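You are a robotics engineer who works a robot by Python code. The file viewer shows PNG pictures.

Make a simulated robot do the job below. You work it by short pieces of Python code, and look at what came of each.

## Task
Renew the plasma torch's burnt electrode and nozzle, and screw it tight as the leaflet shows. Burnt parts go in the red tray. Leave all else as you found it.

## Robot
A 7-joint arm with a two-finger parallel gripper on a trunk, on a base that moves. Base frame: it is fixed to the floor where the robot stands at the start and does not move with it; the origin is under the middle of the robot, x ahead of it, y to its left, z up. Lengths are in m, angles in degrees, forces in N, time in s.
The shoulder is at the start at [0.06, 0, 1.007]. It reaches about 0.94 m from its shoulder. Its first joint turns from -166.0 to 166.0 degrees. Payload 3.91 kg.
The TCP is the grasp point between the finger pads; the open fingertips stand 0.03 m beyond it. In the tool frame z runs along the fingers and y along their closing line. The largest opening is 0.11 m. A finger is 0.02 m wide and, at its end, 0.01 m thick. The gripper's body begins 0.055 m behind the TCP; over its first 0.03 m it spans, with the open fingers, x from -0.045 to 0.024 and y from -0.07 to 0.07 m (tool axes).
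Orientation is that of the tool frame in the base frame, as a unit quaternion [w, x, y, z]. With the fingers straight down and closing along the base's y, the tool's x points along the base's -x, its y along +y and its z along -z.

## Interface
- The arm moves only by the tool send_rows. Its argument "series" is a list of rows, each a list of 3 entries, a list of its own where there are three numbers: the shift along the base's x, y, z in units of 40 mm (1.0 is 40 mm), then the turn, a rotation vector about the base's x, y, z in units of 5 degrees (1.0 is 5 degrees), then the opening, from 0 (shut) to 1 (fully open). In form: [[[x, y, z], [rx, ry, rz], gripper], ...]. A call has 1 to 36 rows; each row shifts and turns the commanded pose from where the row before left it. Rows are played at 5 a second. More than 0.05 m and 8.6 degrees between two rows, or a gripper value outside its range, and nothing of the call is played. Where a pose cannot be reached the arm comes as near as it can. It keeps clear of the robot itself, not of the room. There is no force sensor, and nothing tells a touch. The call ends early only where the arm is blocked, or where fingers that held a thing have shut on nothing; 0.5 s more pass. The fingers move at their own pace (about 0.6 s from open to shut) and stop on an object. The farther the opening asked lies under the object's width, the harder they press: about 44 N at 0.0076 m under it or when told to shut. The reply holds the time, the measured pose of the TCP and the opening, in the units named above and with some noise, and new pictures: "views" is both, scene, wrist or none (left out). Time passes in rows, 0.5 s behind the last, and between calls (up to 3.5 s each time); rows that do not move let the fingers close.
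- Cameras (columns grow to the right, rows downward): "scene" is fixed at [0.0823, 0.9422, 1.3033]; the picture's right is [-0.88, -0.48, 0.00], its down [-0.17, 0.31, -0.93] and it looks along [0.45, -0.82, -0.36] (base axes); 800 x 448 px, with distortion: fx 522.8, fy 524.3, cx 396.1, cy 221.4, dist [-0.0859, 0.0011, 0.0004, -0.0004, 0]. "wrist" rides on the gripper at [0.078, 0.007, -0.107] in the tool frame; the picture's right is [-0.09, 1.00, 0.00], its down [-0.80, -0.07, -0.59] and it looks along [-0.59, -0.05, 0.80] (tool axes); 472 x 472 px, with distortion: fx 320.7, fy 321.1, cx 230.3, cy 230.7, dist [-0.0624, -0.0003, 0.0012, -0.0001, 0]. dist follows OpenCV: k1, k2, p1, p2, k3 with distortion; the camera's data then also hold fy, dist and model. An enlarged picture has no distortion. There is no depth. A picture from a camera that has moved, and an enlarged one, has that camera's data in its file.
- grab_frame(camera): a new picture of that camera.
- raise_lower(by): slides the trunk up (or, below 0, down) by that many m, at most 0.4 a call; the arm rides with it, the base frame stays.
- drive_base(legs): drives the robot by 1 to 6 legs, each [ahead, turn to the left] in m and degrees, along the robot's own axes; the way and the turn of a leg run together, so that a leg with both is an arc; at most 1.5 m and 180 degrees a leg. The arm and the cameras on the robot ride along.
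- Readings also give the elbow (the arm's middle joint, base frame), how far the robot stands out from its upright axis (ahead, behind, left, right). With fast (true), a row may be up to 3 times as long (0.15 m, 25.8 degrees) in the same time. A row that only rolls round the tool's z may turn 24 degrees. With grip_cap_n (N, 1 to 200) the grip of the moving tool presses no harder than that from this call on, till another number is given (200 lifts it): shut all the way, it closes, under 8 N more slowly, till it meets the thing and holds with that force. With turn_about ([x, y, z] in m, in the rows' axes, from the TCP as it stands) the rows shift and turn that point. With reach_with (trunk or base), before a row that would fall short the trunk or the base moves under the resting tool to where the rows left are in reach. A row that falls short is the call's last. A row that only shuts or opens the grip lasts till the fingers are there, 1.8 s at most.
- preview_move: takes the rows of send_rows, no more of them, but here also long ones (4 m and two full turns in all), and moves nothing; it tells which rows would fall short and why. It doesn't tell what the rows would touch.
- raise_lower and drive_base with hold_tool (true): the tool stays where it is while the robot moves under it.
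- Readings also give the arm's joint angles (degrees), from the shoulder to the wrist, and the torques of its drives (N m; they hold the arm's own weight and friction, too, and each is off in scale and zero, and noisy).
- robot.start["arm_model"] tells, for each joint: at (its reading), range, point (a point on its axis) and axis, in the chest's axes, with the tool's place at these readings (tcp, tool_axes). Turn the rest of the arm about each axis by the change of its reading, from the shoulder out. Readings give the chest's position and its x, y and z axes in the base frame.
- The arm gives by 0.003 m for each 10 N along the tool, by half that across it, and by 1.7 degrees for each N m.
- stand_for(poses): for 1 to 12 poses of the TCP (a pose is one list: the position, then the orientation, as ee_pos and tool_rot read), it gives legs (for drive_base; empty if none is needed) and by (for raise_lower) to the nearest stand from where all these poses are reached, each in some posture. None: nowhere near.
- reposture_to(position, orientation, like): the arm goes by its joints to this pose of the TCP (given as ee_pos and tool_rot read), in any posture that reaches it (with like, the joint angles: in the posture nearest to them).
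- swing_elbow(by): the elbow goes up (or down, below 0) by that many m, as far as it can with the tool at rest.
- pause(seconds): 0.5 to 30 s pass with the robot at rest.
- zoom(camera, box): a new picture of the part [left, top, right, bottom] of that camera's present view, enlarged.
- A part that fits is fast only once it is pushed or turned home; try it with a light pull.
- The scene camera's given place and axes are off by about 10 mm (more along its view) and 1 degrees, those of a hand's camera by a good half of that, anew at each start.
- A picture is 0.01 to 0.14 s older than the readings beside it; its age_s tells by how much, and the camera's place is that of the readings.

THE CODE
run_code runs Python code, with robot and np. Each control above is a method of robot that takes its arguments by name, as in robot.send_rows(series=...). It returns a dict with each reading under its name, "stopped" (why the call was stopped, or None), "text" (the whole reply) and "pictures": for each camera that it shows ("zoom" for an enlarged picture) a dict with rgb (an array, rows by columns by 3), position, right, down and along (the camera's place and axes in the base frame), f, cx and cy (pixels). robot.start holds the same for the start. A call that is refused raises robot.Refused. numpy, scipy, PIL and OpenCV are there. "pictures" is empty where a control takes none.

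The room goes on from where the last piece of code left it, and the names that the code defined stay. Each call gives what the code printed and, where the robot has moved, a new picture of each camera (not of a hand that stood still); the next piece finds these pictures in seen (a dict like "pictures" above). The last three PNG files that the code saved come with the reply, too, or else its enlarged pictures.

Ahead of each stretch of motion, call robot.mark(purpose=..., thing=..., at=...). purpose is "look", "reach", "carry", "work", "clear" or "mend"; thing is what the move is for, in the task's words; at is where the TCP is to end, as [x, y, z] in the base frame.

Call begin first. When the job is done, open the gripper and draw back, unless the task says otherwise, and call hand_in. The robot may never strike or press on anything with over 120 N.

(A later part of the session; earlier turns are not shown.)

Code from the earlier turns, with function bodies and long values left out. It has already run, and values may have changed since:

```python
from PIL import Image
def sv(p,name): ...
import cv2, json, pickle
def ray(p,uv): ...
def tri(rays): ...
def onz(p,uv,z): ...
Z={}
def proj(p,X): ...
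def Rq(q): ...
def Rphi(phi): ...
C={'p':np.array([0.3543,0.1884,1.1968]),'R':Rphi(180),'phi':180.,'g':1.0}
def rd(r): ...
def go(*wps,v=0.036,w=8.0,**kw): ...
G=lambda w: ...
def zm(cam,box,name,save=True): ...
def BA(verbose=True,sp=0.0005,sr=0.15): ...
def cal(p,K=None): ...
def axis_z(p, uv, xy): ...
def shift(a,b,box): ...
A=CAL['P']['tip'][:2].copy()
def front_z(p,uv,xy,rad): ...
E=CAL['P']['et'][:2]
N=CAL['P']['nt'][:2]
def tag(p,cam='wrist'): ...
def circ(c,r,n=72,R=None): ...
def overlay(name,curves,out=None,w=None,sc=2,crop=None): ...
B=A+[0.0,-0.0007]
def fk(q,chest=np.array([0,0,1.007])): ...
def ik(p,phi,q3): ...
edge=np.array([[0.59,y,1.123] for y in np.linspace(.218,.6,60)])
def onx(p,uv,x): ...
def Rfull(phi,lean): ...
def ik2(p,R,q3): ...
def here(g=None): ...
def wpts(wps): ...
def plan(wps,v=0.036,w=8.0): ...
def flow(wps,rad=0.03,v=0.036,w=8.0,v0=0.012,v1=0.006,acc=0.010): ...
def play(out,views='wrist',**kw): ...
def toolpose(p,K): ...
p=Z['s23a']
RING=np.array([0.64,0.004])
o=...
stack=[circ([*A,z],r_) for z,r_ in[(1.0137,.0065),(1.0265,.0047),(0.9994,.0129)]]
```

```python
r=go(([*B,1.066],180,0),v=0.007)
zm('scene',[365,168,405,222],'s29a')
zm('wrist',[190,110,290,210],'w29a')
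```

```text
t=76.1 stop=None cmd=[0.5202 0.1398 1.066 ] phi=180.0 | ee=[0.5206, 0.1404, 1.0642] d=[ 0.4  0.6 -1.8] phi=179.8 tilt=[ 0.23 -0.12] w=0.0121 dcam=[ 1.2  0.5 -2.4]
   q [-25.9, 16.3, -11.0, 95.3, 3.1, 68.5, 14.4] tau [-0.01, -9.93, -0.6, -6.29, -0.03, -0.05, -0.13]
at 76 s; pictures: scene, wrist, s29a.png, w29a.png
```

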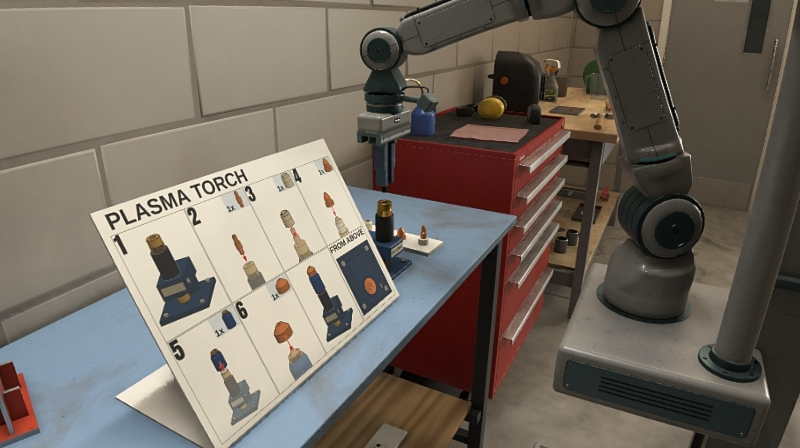

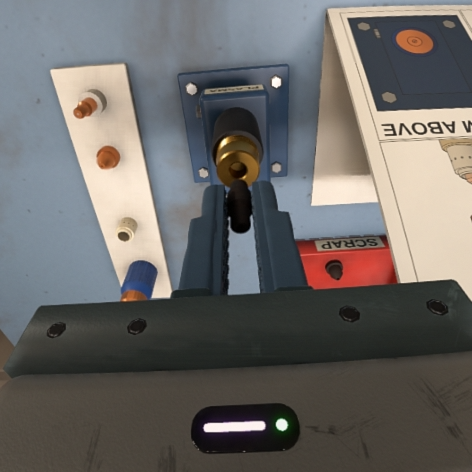

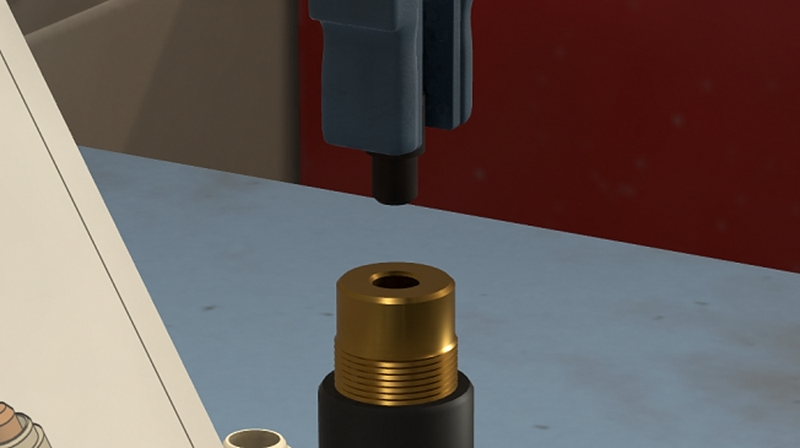

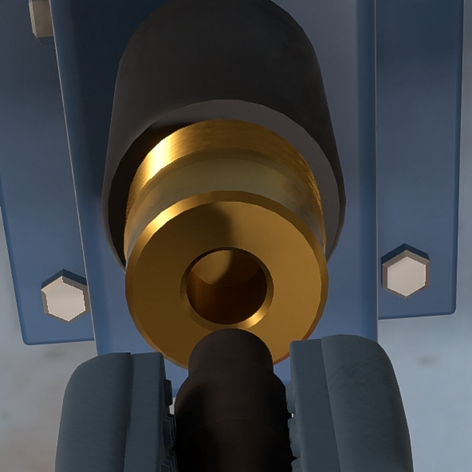

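```python
W=tag(seen['wrist']);nz=onz(cal(W),(334,268),0.868);print('nozzle in tray',nz)
R=Rfull(180,27);T=np.array([0.764,0.225,0.914]);q=ik2(T,R,-3);P=fk(q)[0]
seg=np.linspace(P[4],P[5],40);cl=np.linalg.norm(seg[:,None]-edge[None],axis=2).min();print(np.round(q),cl,np.linalg.norm(seg-[*A,1.0],axis=1).min())
print(axis_z(Z['s29a'],(395,199),A))
assert cl>0.09 and nz[0]<0.741
robot.mark(purpose='carry',thing='burnt electrode, to the red tray',at=list(T))
o=flow([([0.66,0.13,1.08],180,0,14),([0.764,0.18,1.0],180,0,27),(T,180,0,27)],rad=0.05)
print(len(o));r=play(o)
```

```text
nozzle in tray [0.7334503  0.25297532 0.868     ]
[-11.  67.  -3.  33.  30.  77.   4.] 0.1144782658268121 0.14498581248244874
(1.0194, 0.1)
14
t=79.3 stop=None cmd=[0.764 0.225 0.914] phi=180.0 | ee=[0.7632, 0.2253, 0.9121] d=[-0.8  0.3 -1.9] phi=180.2 tilt=[-0.17 26.08] w=0.0121 dcam=[ 0.8  2.7 -3.9]
   q [-11.3, 67.4, -2.3, 32.5, 29.4, 76.8, 4.3] tau [0.06, -19.74, -0.11, -6.82, 0.56, -0.06, -0.11]
at 79 s; pictures: scene, wrist
```

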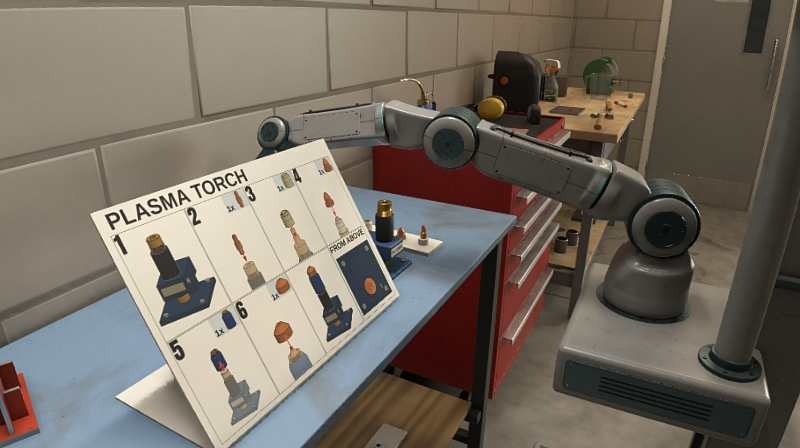

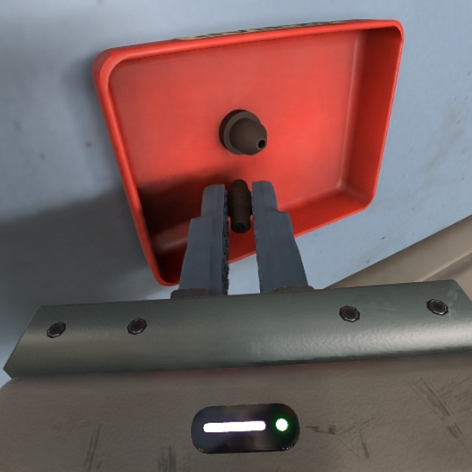

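```python
robot.mark(purpose='clear',thing='burnt electrode',at=list(T))
r=play([here(G(0.028))]);sv(r['pictures']['wrist'],'rel.png')
Eb=E+[0,-0.0005]
robot.mark(purpose='reach',thing='new electrode',at=[*Eb,0.919])
o=flow([([0.755,0.175,1.01],180,G(0.03),26),([0.63,0.05,1.03],180,G(0.03),8),([*Eb,0.985],180,G(0.03),0),([*Eb,0.919],180,G(0.03),0)],rad=[0.04,0.05,0.025])
print(len(o));r=play(o)
zm('wrist',[190,130,290,230],'w32a',0)
zm('scene',[400,208,448,256],'s32a',0)
stack=[circ([*Eb,z],r_) for z,r_ in[(0.8977,.0065),(0.9108,.0047),(0.885,.0109)]]
overlay('w32a',stack,w=.03);overlay('s32a',stack,w=.03,crop=(200,0,600,448))
```

```text
t=79.8 stop=None cmd=[0.764 0.225 0.914] phi=180.0 | ee=[0.7641, 0.2242, 0.9105] d=[ 0.1 -0.8 -3.5] phi=180.3 tilt=[-0.28 25.95] w=0.028 dcam=[ 1.1 -0.  -3. ]
   q [-11.2, 67.7, -2.3, 32.1, 29.4, 77.0, 4.4] tau [0.08, -19.44, 0.0, -6.78, 0.58, -0.03, -0.11]
17
t=83.6 stop=None cmd=[0.4987 0.0119 0.919 ] phi=180.0 | ee=[0.4996, 0.0135, 0.9188] d=[ 0.9  1.6 -0.2] phi=179.8 tilt=[0.12 0.23] w=0.0308 dcam=[ 2.4  1.4 -0.3]
   q [-13.9, 21.2, -14.6, 115.5, 7.9, 44.2, -5.3] tau [-0.05, -10.34, -1.01, -5.04, 0.02, -0.04, -0.11]
at 84 s; pictures: scene, wrist, rel.png, ov_w32a.png, ov_s32a.png
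```

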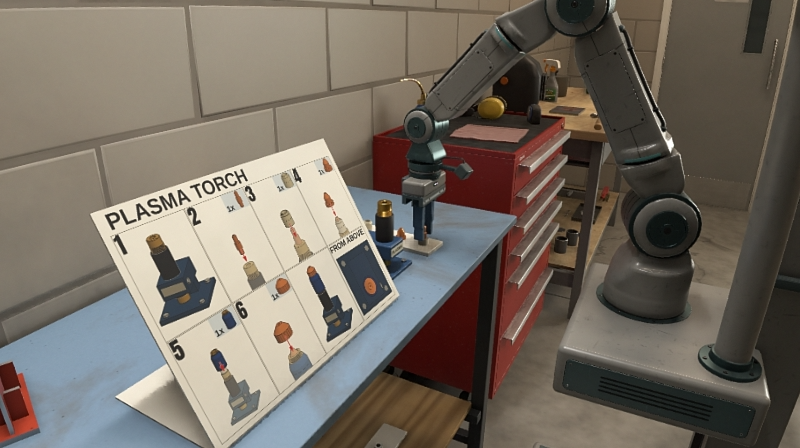

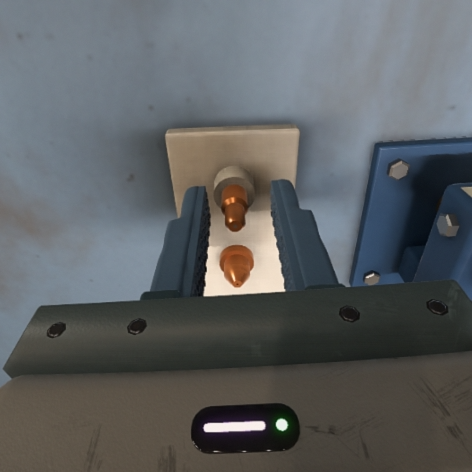

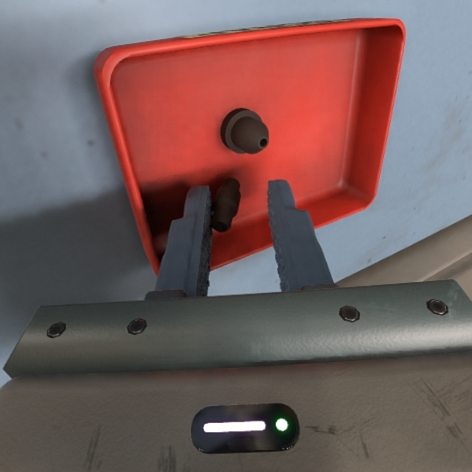

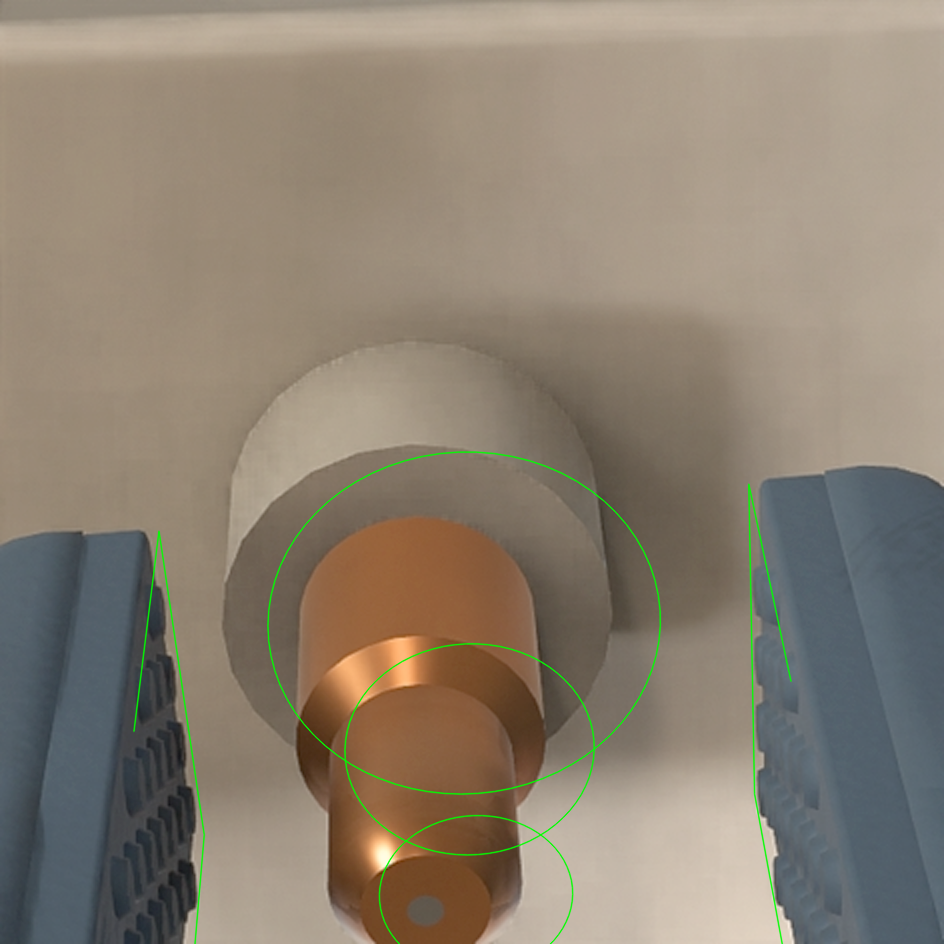

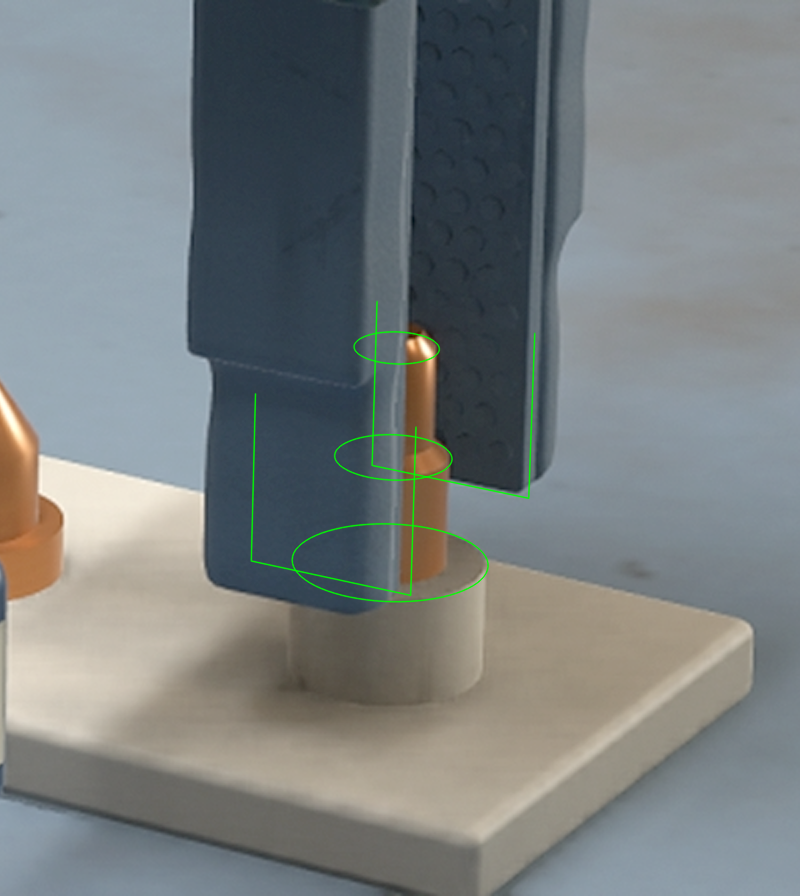

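```python
Eb=Eb+[-0.0002,-0.0026]
r=go(([*Eb,0.919],180,G(0.022)),(None,None,0))
zm('wrist',[190,130,290,230],'w33a')
robot.mark(purpose='carry',thing='new electrode, into the torch',at=[*B,1.0345])
o=go(([*Eb,0.937],180,0),v=0.006) if False else None
st=dict(C);o=plan([([*Eb,0.937],180,0)],v=0.006);C['p']=o[-1][:3].copy()
o+=flow([([*Eb,1.075],180,0),([*B,1.075],180,0),([*B,1.054],180,0)],rad=[0.055,0.012],v1=0.004);C.update(st)
print(len(o));r=play(o)
zm('wrist',[190,110,290,210],'w34a')
zm('scene',[365,168,405,222],'s34a')
```

```text
t=85.3 stop=None cmd=[0.4985 0.0093 0.919 ] phi=180.0 | ee=[0.4996, 0.0102, 0.9187] d=[ 1.1  0.9 -0.3] phi=179.9 tilt=[0.11 0.11] w=0.0121 dcam=[ 0.8 -0.1 -2.1]
   q [-13.5, 21.1, -14.7, 115.6, 7.9, 44.1, -5.9] tau [-0.26, -9.86, -0.9, -5.24, -0.03, -0.03, -0.07]
14
t=88.5 stop=None cmd=[0.5202 0.1398 1.054 ] phi=180.0 | ee=[0.5189, 0.141, 1.0523] d=[-1.3  1.2 -1.7] phi=179.9 tilt=[0.   0.11] w=0.0121 dcam=[-0.   1.2 -1.1]
   q [-24.6, 16.6, -9.4, 96.6, 3.0, 67.0, 14.5] tau [0.15, -10.37, -0.59, -6.29, 0.1, -0.1, -0.16]
at 89 s; pictures: scene, wrist, w33a.png, w34a.png, s34a.png
```

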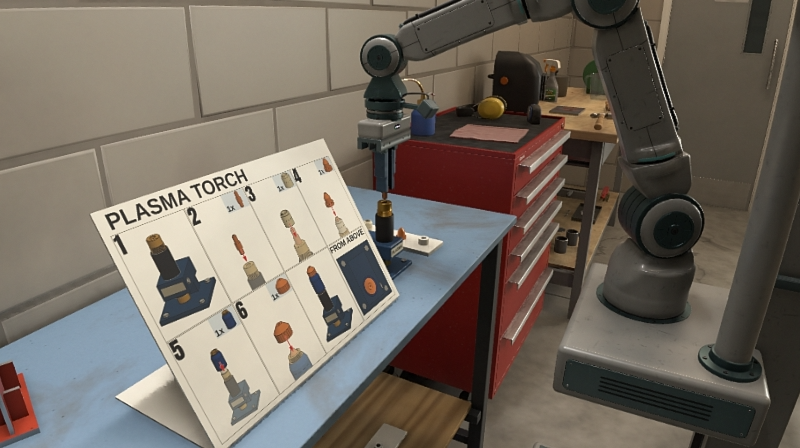

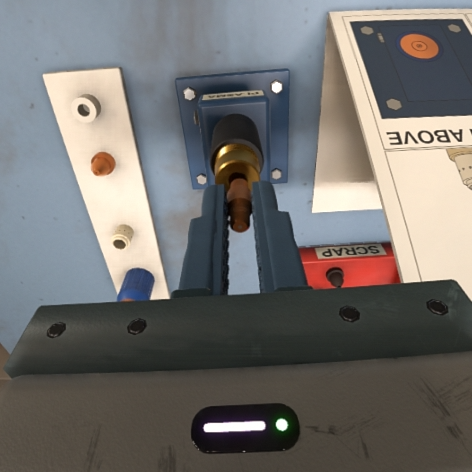

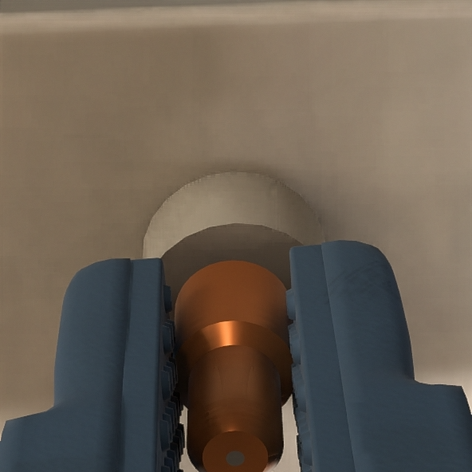

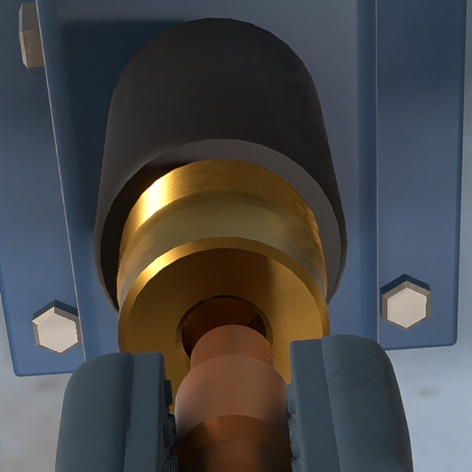

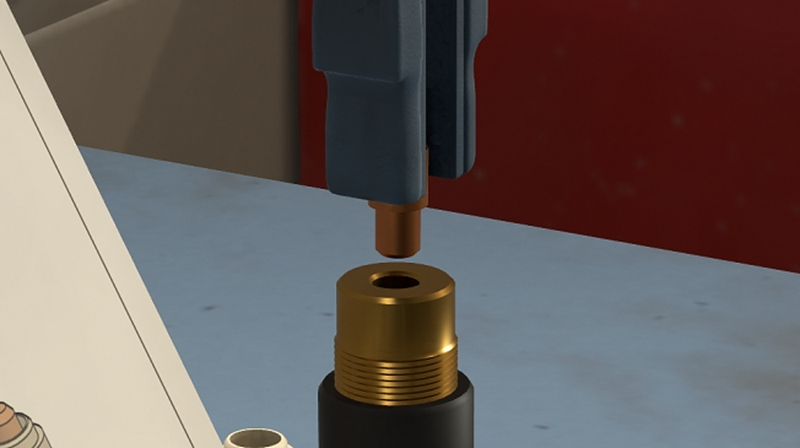

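```python
print(axis_z(Z['s34a'],(398,253),A))
B2=B+[0.0009,-0.0008]
robot.mark(purpose='work',thing='seat the new electrode',at=[*B2,1.033])
r=go(([*B2,1.0505],180,0),([*B2,1.033],180,0),v=0.0035)
zm('wrist',[190,130,290,230],'w35a')
zm('scene',[365,168,405,222],'s35a')
```

```text
(1.007, 0.76)
t=90.1 stop=None cmd=[0.5211 0.139  1.033 ] phi=180.0 | ee=[0.5214, 0.1396, 1.0353] d=[0.3 0.6 2.3] phi=180.0 tilt=[0.11 0.11] w=0.0121 dcam=[0.4 1.4 1. ]
   q [-24.2, 17.7, -9.3, 98.3, 3.4, 64.2, 13.9] tau [1.14, -7.65, -1.43, -4.2, -0.47, -0.26, -0.14]
at 90 s; pictures: scene, wrist, w35a.png, s35a.png
```

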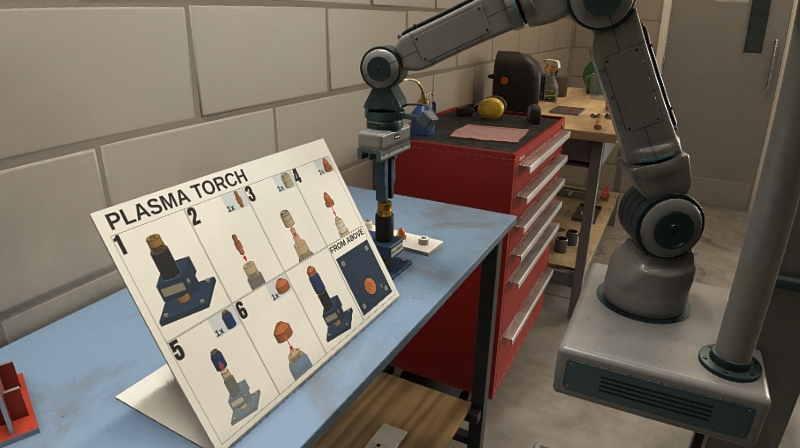

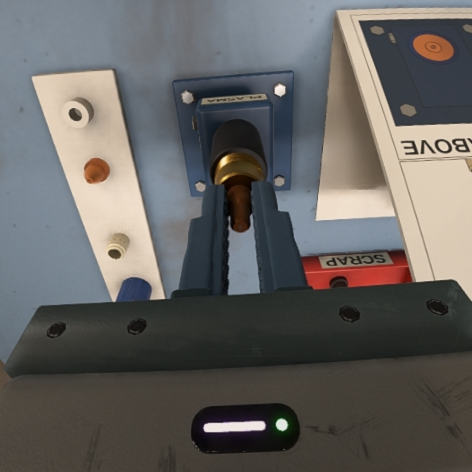

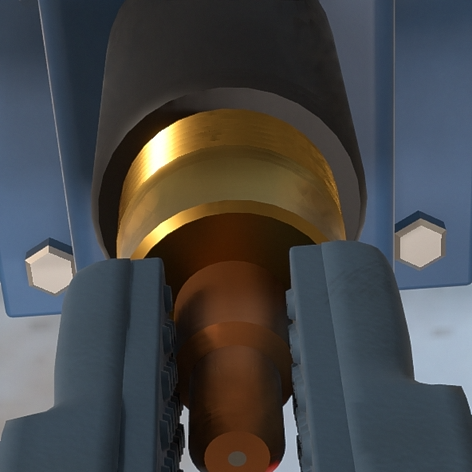

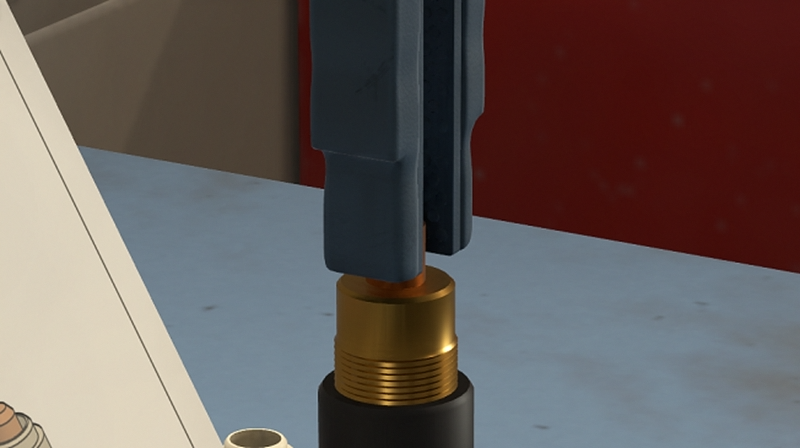

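```python
def side(names,box,sc=6,gam=0.6,out='cmp.png'):
    x0,y0,x1,y1=box
    im=np.hstack([cv2.resize(Z[n]['rgb'][y0:y1,x0:x1],None,fx=sc,fy=sc,interpolation=cv2.INTER_CUBIC) for n in names])
    Image.fromarray((255*(im/255.)**gam).astype(np.uint8)).save(out)
side(['s27a','s35a'],(345,235,450,315))
side(['w27a','w35a'],(140,190,320,330),sc=4,out='cmp2.png')
print(shift('s34a','s35a',(320,60,420,195)),shift('s29a','s27a',(320,10,420,145)))
```

```text
(np.float32(-14.67), np.float32(-45.43), 0.758) (np.float32(-10.31), np.float32(13.09), 0.874)
at 90 s; pictures: cmp.png, cmp2.png
```

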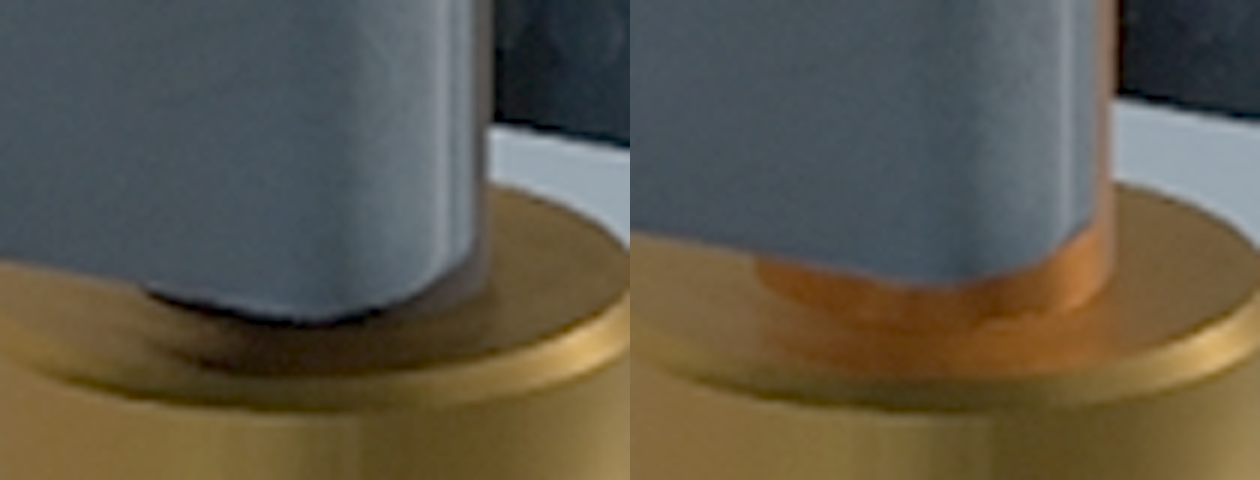

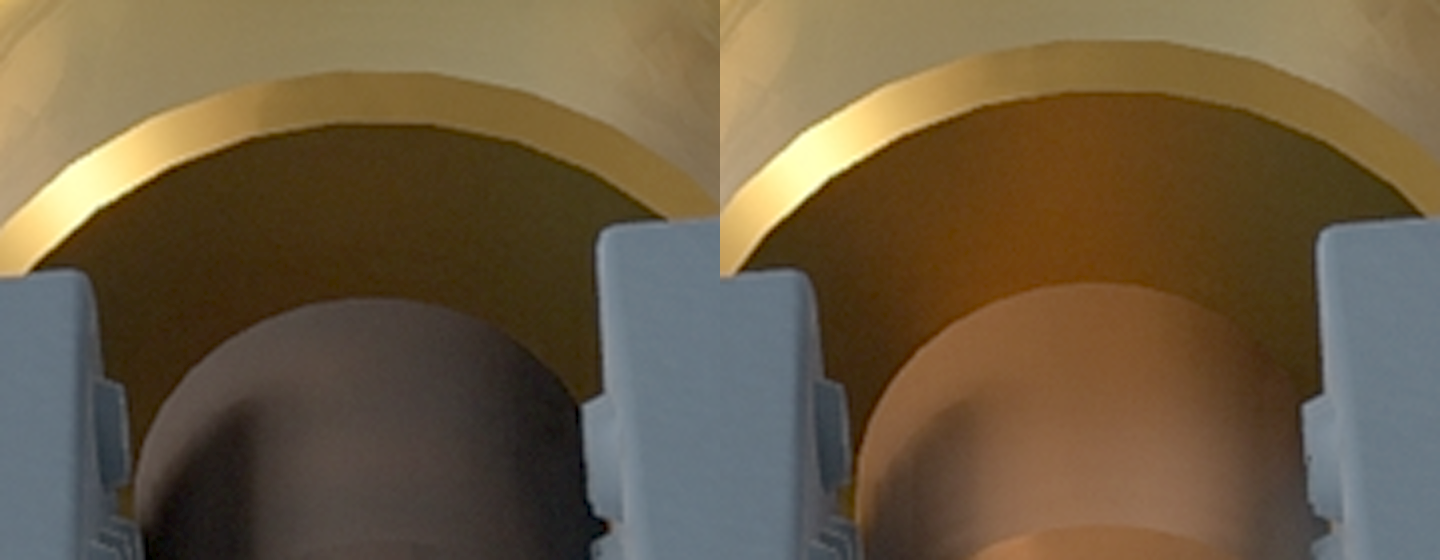

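```python
B3=B+[0.0004,-0.0003]
r=go(([*B3,1.030],180,0),v=0.002)
zm('wrist',[190,130,290,230],'w36a',0)
zm('scene',[365,168,405,222],'s36a',0)
side(['s23a','s35a','s36a'],(355,245,440,305),sc=6)
side(['w27a','w36a'],(140,190,320,330),sc=4,out='cmp2.png')
```

```text
t=90.8 stop=None cmd=[0.5206 0.1395 1.03  ] phi=180.0 | ee=[0.5211, 0.1395, 1.0349] d=[0.5 0.  4.9] phi=179.9 tilt=[0.   0.34] w=0.0122 dcam=[0.7 0.8 3.5]
   q [-24.3, 17.7, -9.2, 98.5, 3.3, 63.8, 14.1] tau [0.27, -6.04, -0.79, -2.67, -0.21, -0.12, -0.07]
at 91 s; pictures: scene, wrist, cmp.png, cmp2.png
```

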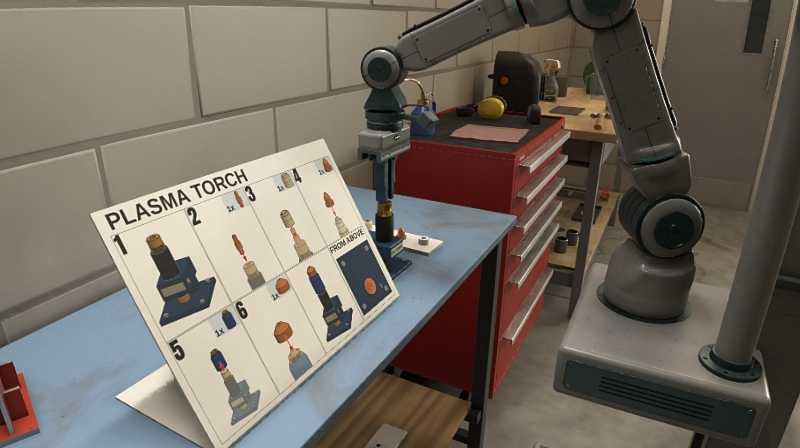

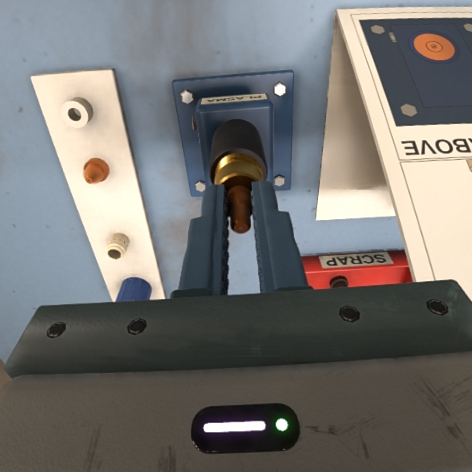

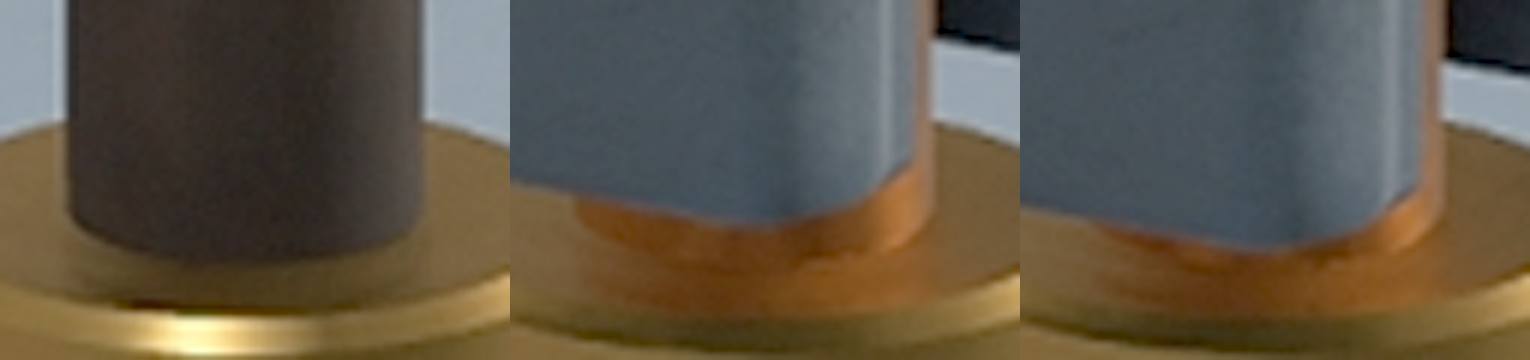

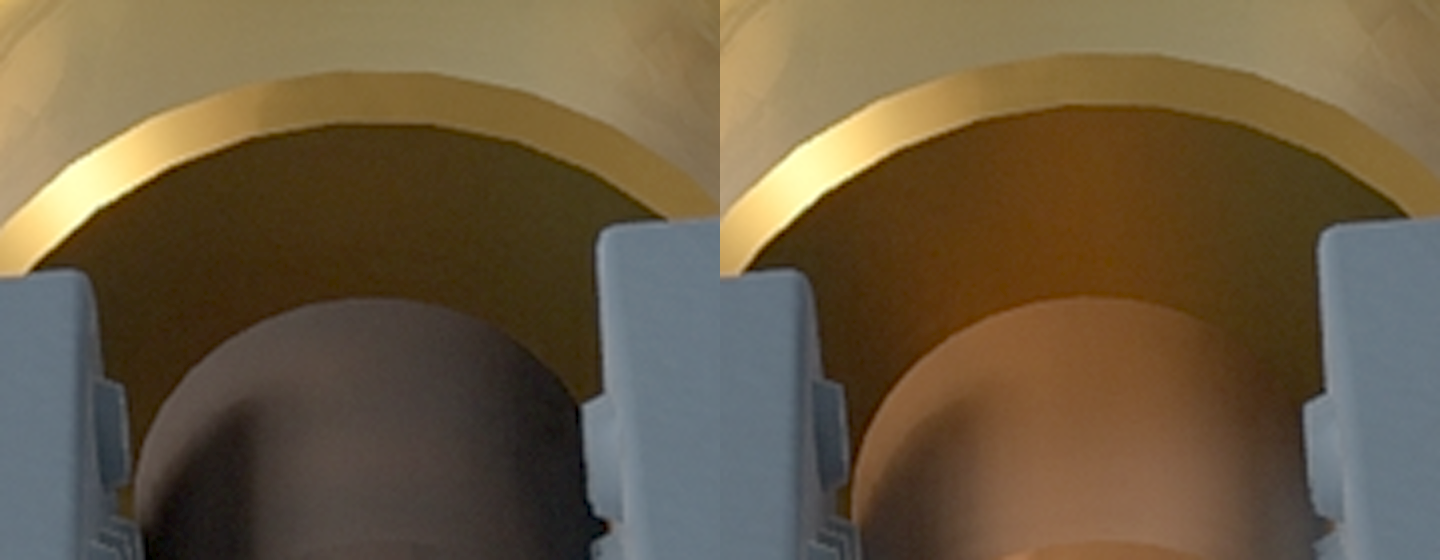

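```python
def chain(*fs):
    st=dict(C);o=[]
    for f in fs:
        o+=f();l=o[-1];C.update(p=l[:3].copy(),phi=l[3],g=l[4],lean=l[5])
    C.update(st);return o
robot.mark(purpose='clear',thing='new electrode',at=[*B3,1.034])
r=go(([*B3,1.0335],180,0),(None,None,G(0.03)))
zm('scene',[365,168,405,222],'s37a',0)
robot.mark(purpose='reach',thing='swirl ring',at=[*RING,0.909])
o=flow([([*B3,1.085],180,G(0.03)),([0.575,0.06,1.08],180,G(0.034)),([*RING,0.98],180,G(0.036)),([*RING,0.909],180,G(0.036))],rad=[0.018,0.04,0.04])
print(len(o));r=play(o)
zm('wrist',[190,130,290,230],'w38a')
zm('scene',[365,168,405,222],'s38a',0)
side(['s23a','s38a'],(330,140,465,310),sc=4)
print(shift('w24a','w38a',(160,230,310,440)))
```

```text
t=91.6 stop=None cmd=[0.5206 0.1395 1.0335] phi=180.0 | ee=[0.5192, 0.1402, 1.0319] d=[-1.4  0.7 -1.6] phi=179.9 tilt=[0.   0.11] w=0.0299 dcam=[ 0.4 -0.4 -3.3]
   q [-24.3, 17.8, -9.2, 98.7, 3.2, 63.8, 14.2] tau [0.02, -10.61, -0.58, -6.19, 0.04, -0.08, -0.14]
13
t=94.6 stop=None cmd=[0.64  0.004 0.909] phi=180.0 | ee=[0.6415, 0.0044, 0.9076] d=[ 1.5  0.4 -1.4] phi=179.9 tilt=[-0.11  0.11] w=0.036 dcam=[ 2.4 -0.3 -3.2]
   q [-8.7, 39.9, -12.8, 84.7, 10.0, 56.5, -6.6] tau [0.31, -14.73, -1.44, -6.09, 0.03, -0.07, -0.16]
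(np.float32(-13.6), np.float32(-4.02), 0.972)
at 95 s; pictures: scene, wrist, w38a.png, cmp.png
```

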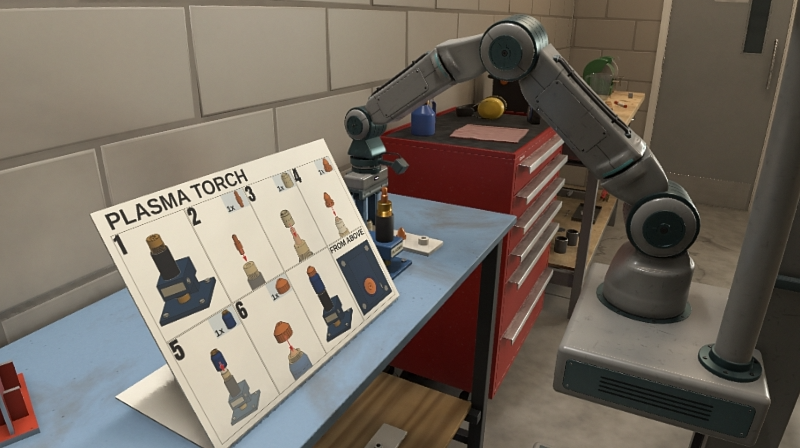

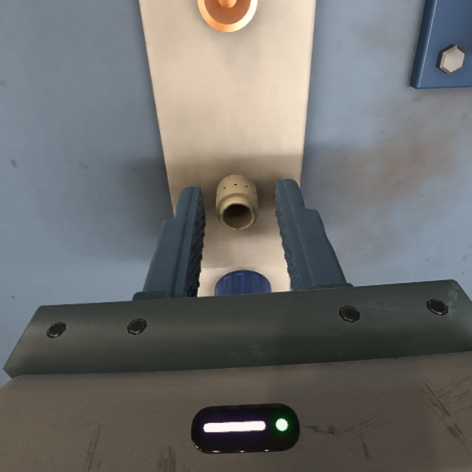

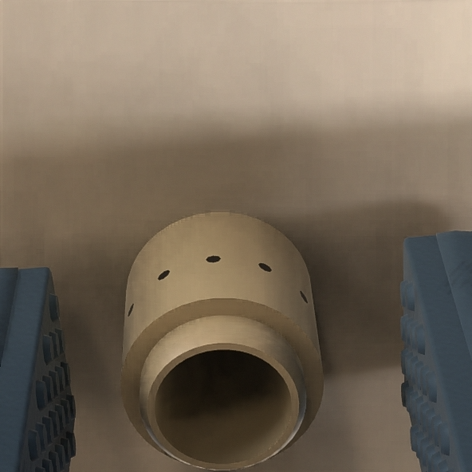

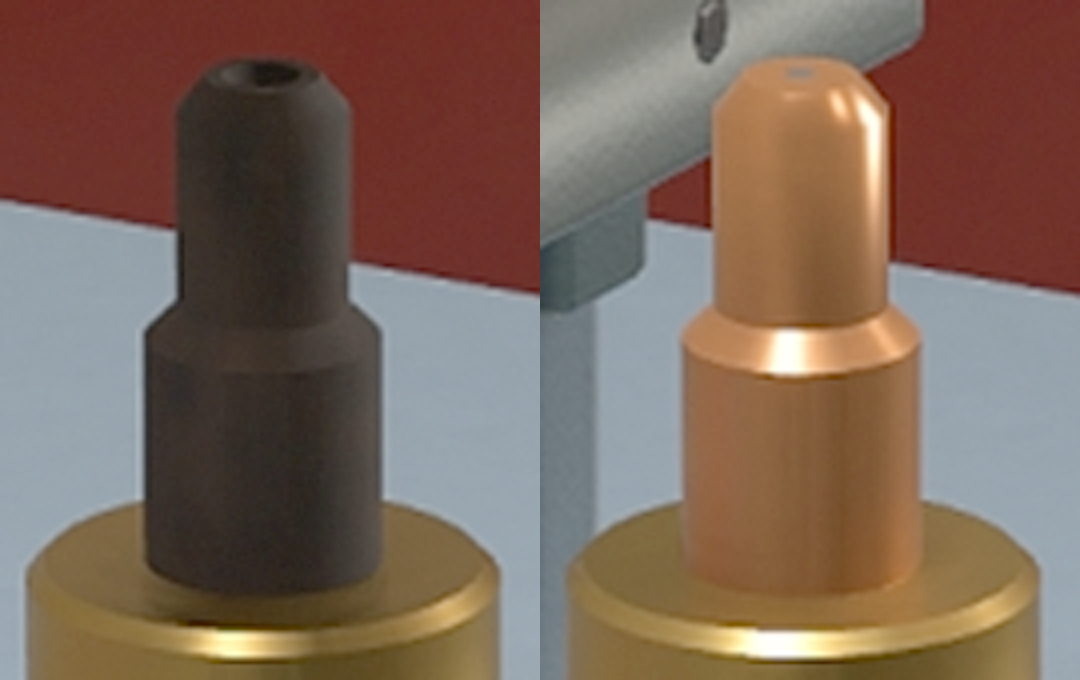

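```python
Rb=RING+[-0.0004,-0.0014]
r=go(([*Rb,0.909],180,G(0.028)),(None,None,0))
zm('wrist',[190,130,290,230],'w39a',0);print(shift('w24a','w39a',(160,230,310,440)))
robot.mark(purpose='carry',thing='swirl ring, onto the electrode',at=[*B,1.037])
o=flow([([*Rb,1.0],180,0),([0.575,0.07,1.095],180,0),([*B3,1.095],180,0),([*B3,1.071],180,0)],rad=[0.04,0.04,0.012],v0=0.006,v1=0.004)
print(len(o));r=play(o)
zm('wrist',[190,110,290,210],'w40a')
zm('scene',[365,168,405,222],'s40a')
```

```text
t=95.9 stop=None cmd=[0.6396 0.0026 0.909 ] phi=180.0 | ee=[0.6399, 0.0029, 0.907] d=[ 0.3  0.3 -2. ] phi=179.9 tilt=[-0.11  0.11] w=0.0202 dcam=[ 1.1  0.6 -3.1]
   q [-8.6, 39.8, -12.8, 85.0, 10.0, 56.4, -6.8] tau [-0.07, -14.41, -1.4, -6.07, 0.01, 0.04, -0.09]
(np.float32(0.44), np.float32(4.14), 0.996)
13
t=99.0 stop=None cmd=[0.5206 0.1395 1.071 ] phi=180.0 | ee=[0.5194, 0.1394, 1.0703] d=[-1.2 -0.1 -0.7] phi=179.9 tilt=[-0.11  0.11] w=0.0201 dcam=[ 0.2  0.  -0.2]
   q [-24.9, 16.0, -10.1, 94.6, 3.2, 69.7, 14.1] tau [0.37, -9.79, -0.96, -6.27, 0.07, -0.07, -0.15]
at 99 s; pictures: scene, wrist, w40a.png, s40a.png
```

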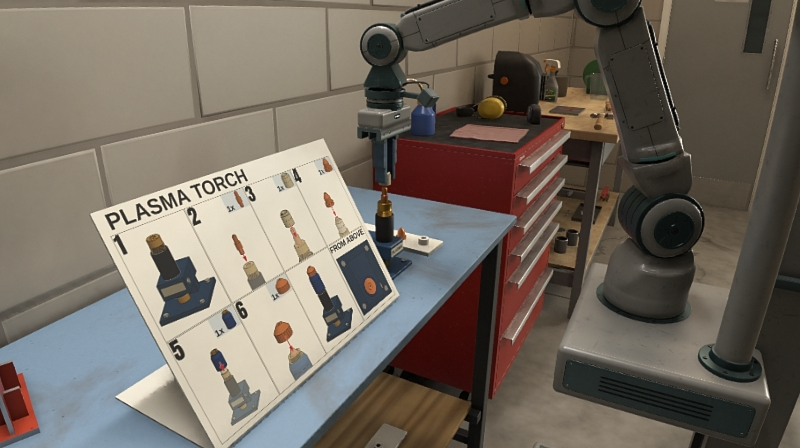

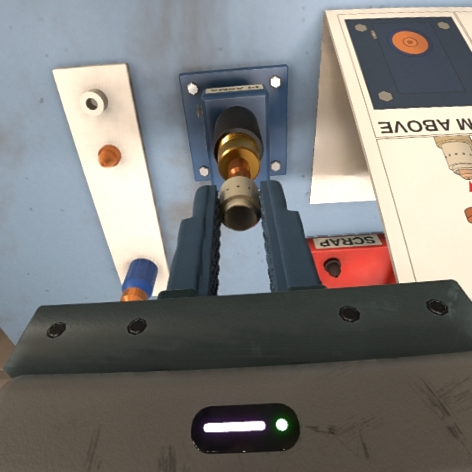

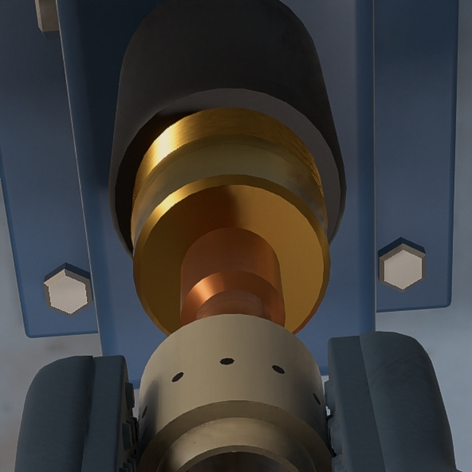

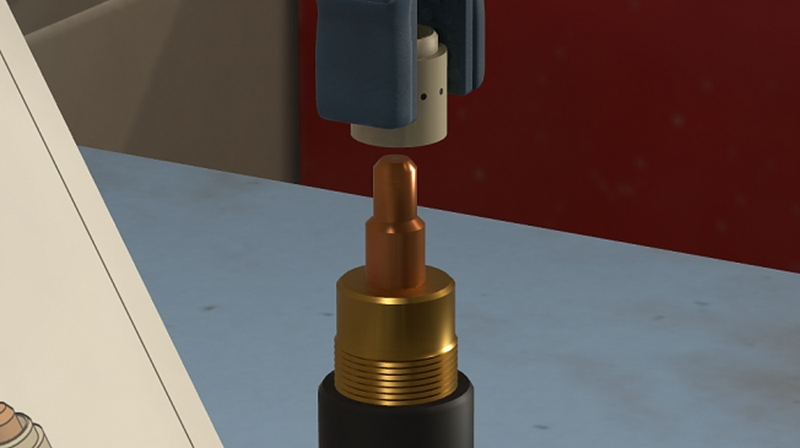

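```python
def offset(sname,wname,s_uv,w_part,w_brass,zpart=None):
    z,s=axis_z(Z[sname],s_uv,A);s-=0.33
    q=cal(Z[wname]);dy=(onz(q,w_part,zpart or z)[1]-onz(q,w_brass,0.9994)[1])*1000
    dx=(-s-0.48*dy)/0.88
    print('z',z,'side',s,'dx,dy',dx,dy);return z,np.array([dx,dy])/1000
z,d=offset('s40a','w40a',(399,137),(232.5,395),(231.5,264))
assert np.abs(d).max()<0.002
B4=B3-d;zt=1.071-(z-1.0006)-0.0015
robot.mark(purpose='work',thing='seat the swirl ring',at=[*B4,zt])
r=go(([*B4,1.066],180,0),([*B4,1.054],180,0),([*B4,zt],180,0),v=[0.005,0.006,0.0036])
zm('wrist',[190,130,290,230],'w41a')
zm('scene',[365,168,405,222],'s41a',0)
side(['s22a','s41a'],(330,140,465,310),sc=4)
```

```text
z 1.0335 side 0.6199999999999999 dx,dy -0.3315248077523185 -0.6838711857874158
t=101.1 stop=None cmd=[0.521  0.1401 1.0366] phi=180.0 | ee=[0.5198, 0.14, 1.0366] d=[-1.2 -0.1  0. ] phi=179.9 tilt=[0.   0.11] w=0.0201 dcam=[ 1.5  0.2 -0.9]
   q [-24.8, 17.6, -9.8, 98.1, 3.5, 64.6, 14.0] tau [0.38, -8.36, -0.53, -4.96, 0.11, -0.23, -0.19]
at 101 s; pictures: scene, wrist, w41a.png, cmp.png
```

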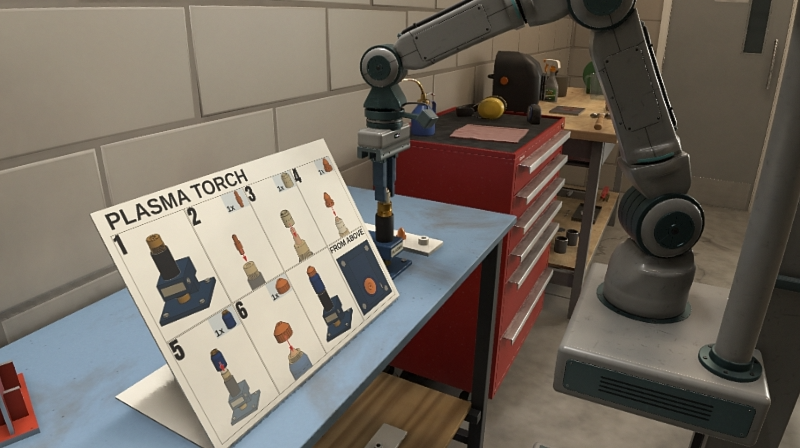

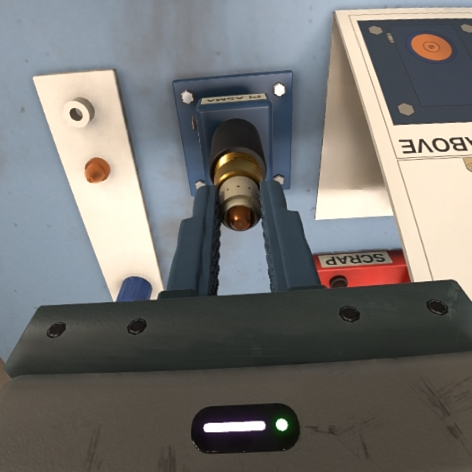

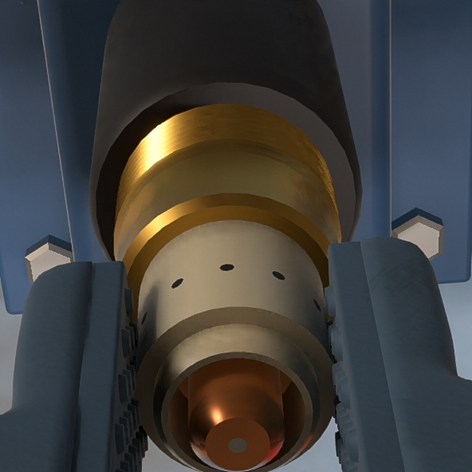

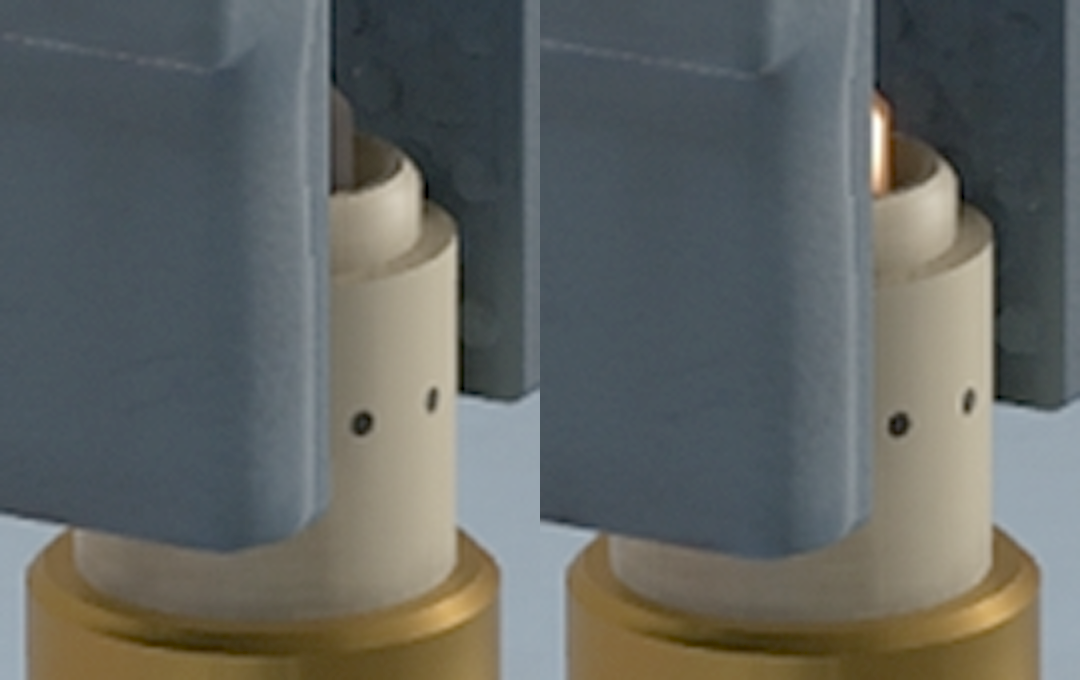

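```python
robot.mark(purpose='clear',thing='swirl ring',at=[*B4,zt])
r=play([here(G(0.034))])
Nb=N+[-0.0004,-0.0022]
robot.mark(purpose='reach',thing='new nozzle',at=[*Nb,0.9097])
o=flow([([*B4,1.085],180,G(0.034)),([0.545,0.045,1.075],180,G(0.034)),([*Nb,0.99],180,G(0.034)),([*Nb,0.9097],180,G(0.034))],rad=[0.018,0.04,0.04])
print(len(o));r=play(o)
zm('wrist',[190,130,290,230],'w43a',0)
zm('scene',[378,208,426,256],'s43a',0)
zm('scene',[365,168,405,222],'s43b',0)
stack=[circ([*Nb,z],r_) for z,r_ in[(0.878,.0111),(0.887,.008),(0.8957,.001)]]
overlay('w43a',stack,w=.034);overlay('s43a',stack,w=.034,crop=(200,0,600,448))
side(['s18a','s43b'],(330,140,465,310),sc=4)
```

```text
t=101.7 stop=None cmd=[0.521  0.1401 1.0366] phi=180.0 | ee=[0.5213, 0.1391, 1.0337] d=[ 0.3 -1.  -2.9] phi=179.9 tilt=[-0.11  0.11] w=0.034 dcam=[ 1.   0.5 -3.6]
   q [-24.8, 17.7, -9.8, 98.3, 3.5, 64.3, 14.0] tau [0.12, -10.74, -0.72, -6.1, 0.01, -0.06, -0.13]
12
t=104.6 stop=None cmd=[0.5527 0.0071 0.9097] phi=180.0 | ee=[0.5521, 0.0073, 0.9075] d=[-0.6  0.2 -2.2] phi=179.9 tilt=[-0.11  0.11] w=0.034 dcam=[ 0.2 -0.1 -3.2]
   q [-11.5, 28.7, -13.9, 105.2, 9.3, 47.3, -7.0] tau [-0.25, -12.27, -1.21, -5.12, -0.04, -0.03, -0.11]
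at 105 s; pictures: scene, wrist, ov_w43a.png, ov_s43a.png, cmp.png
```

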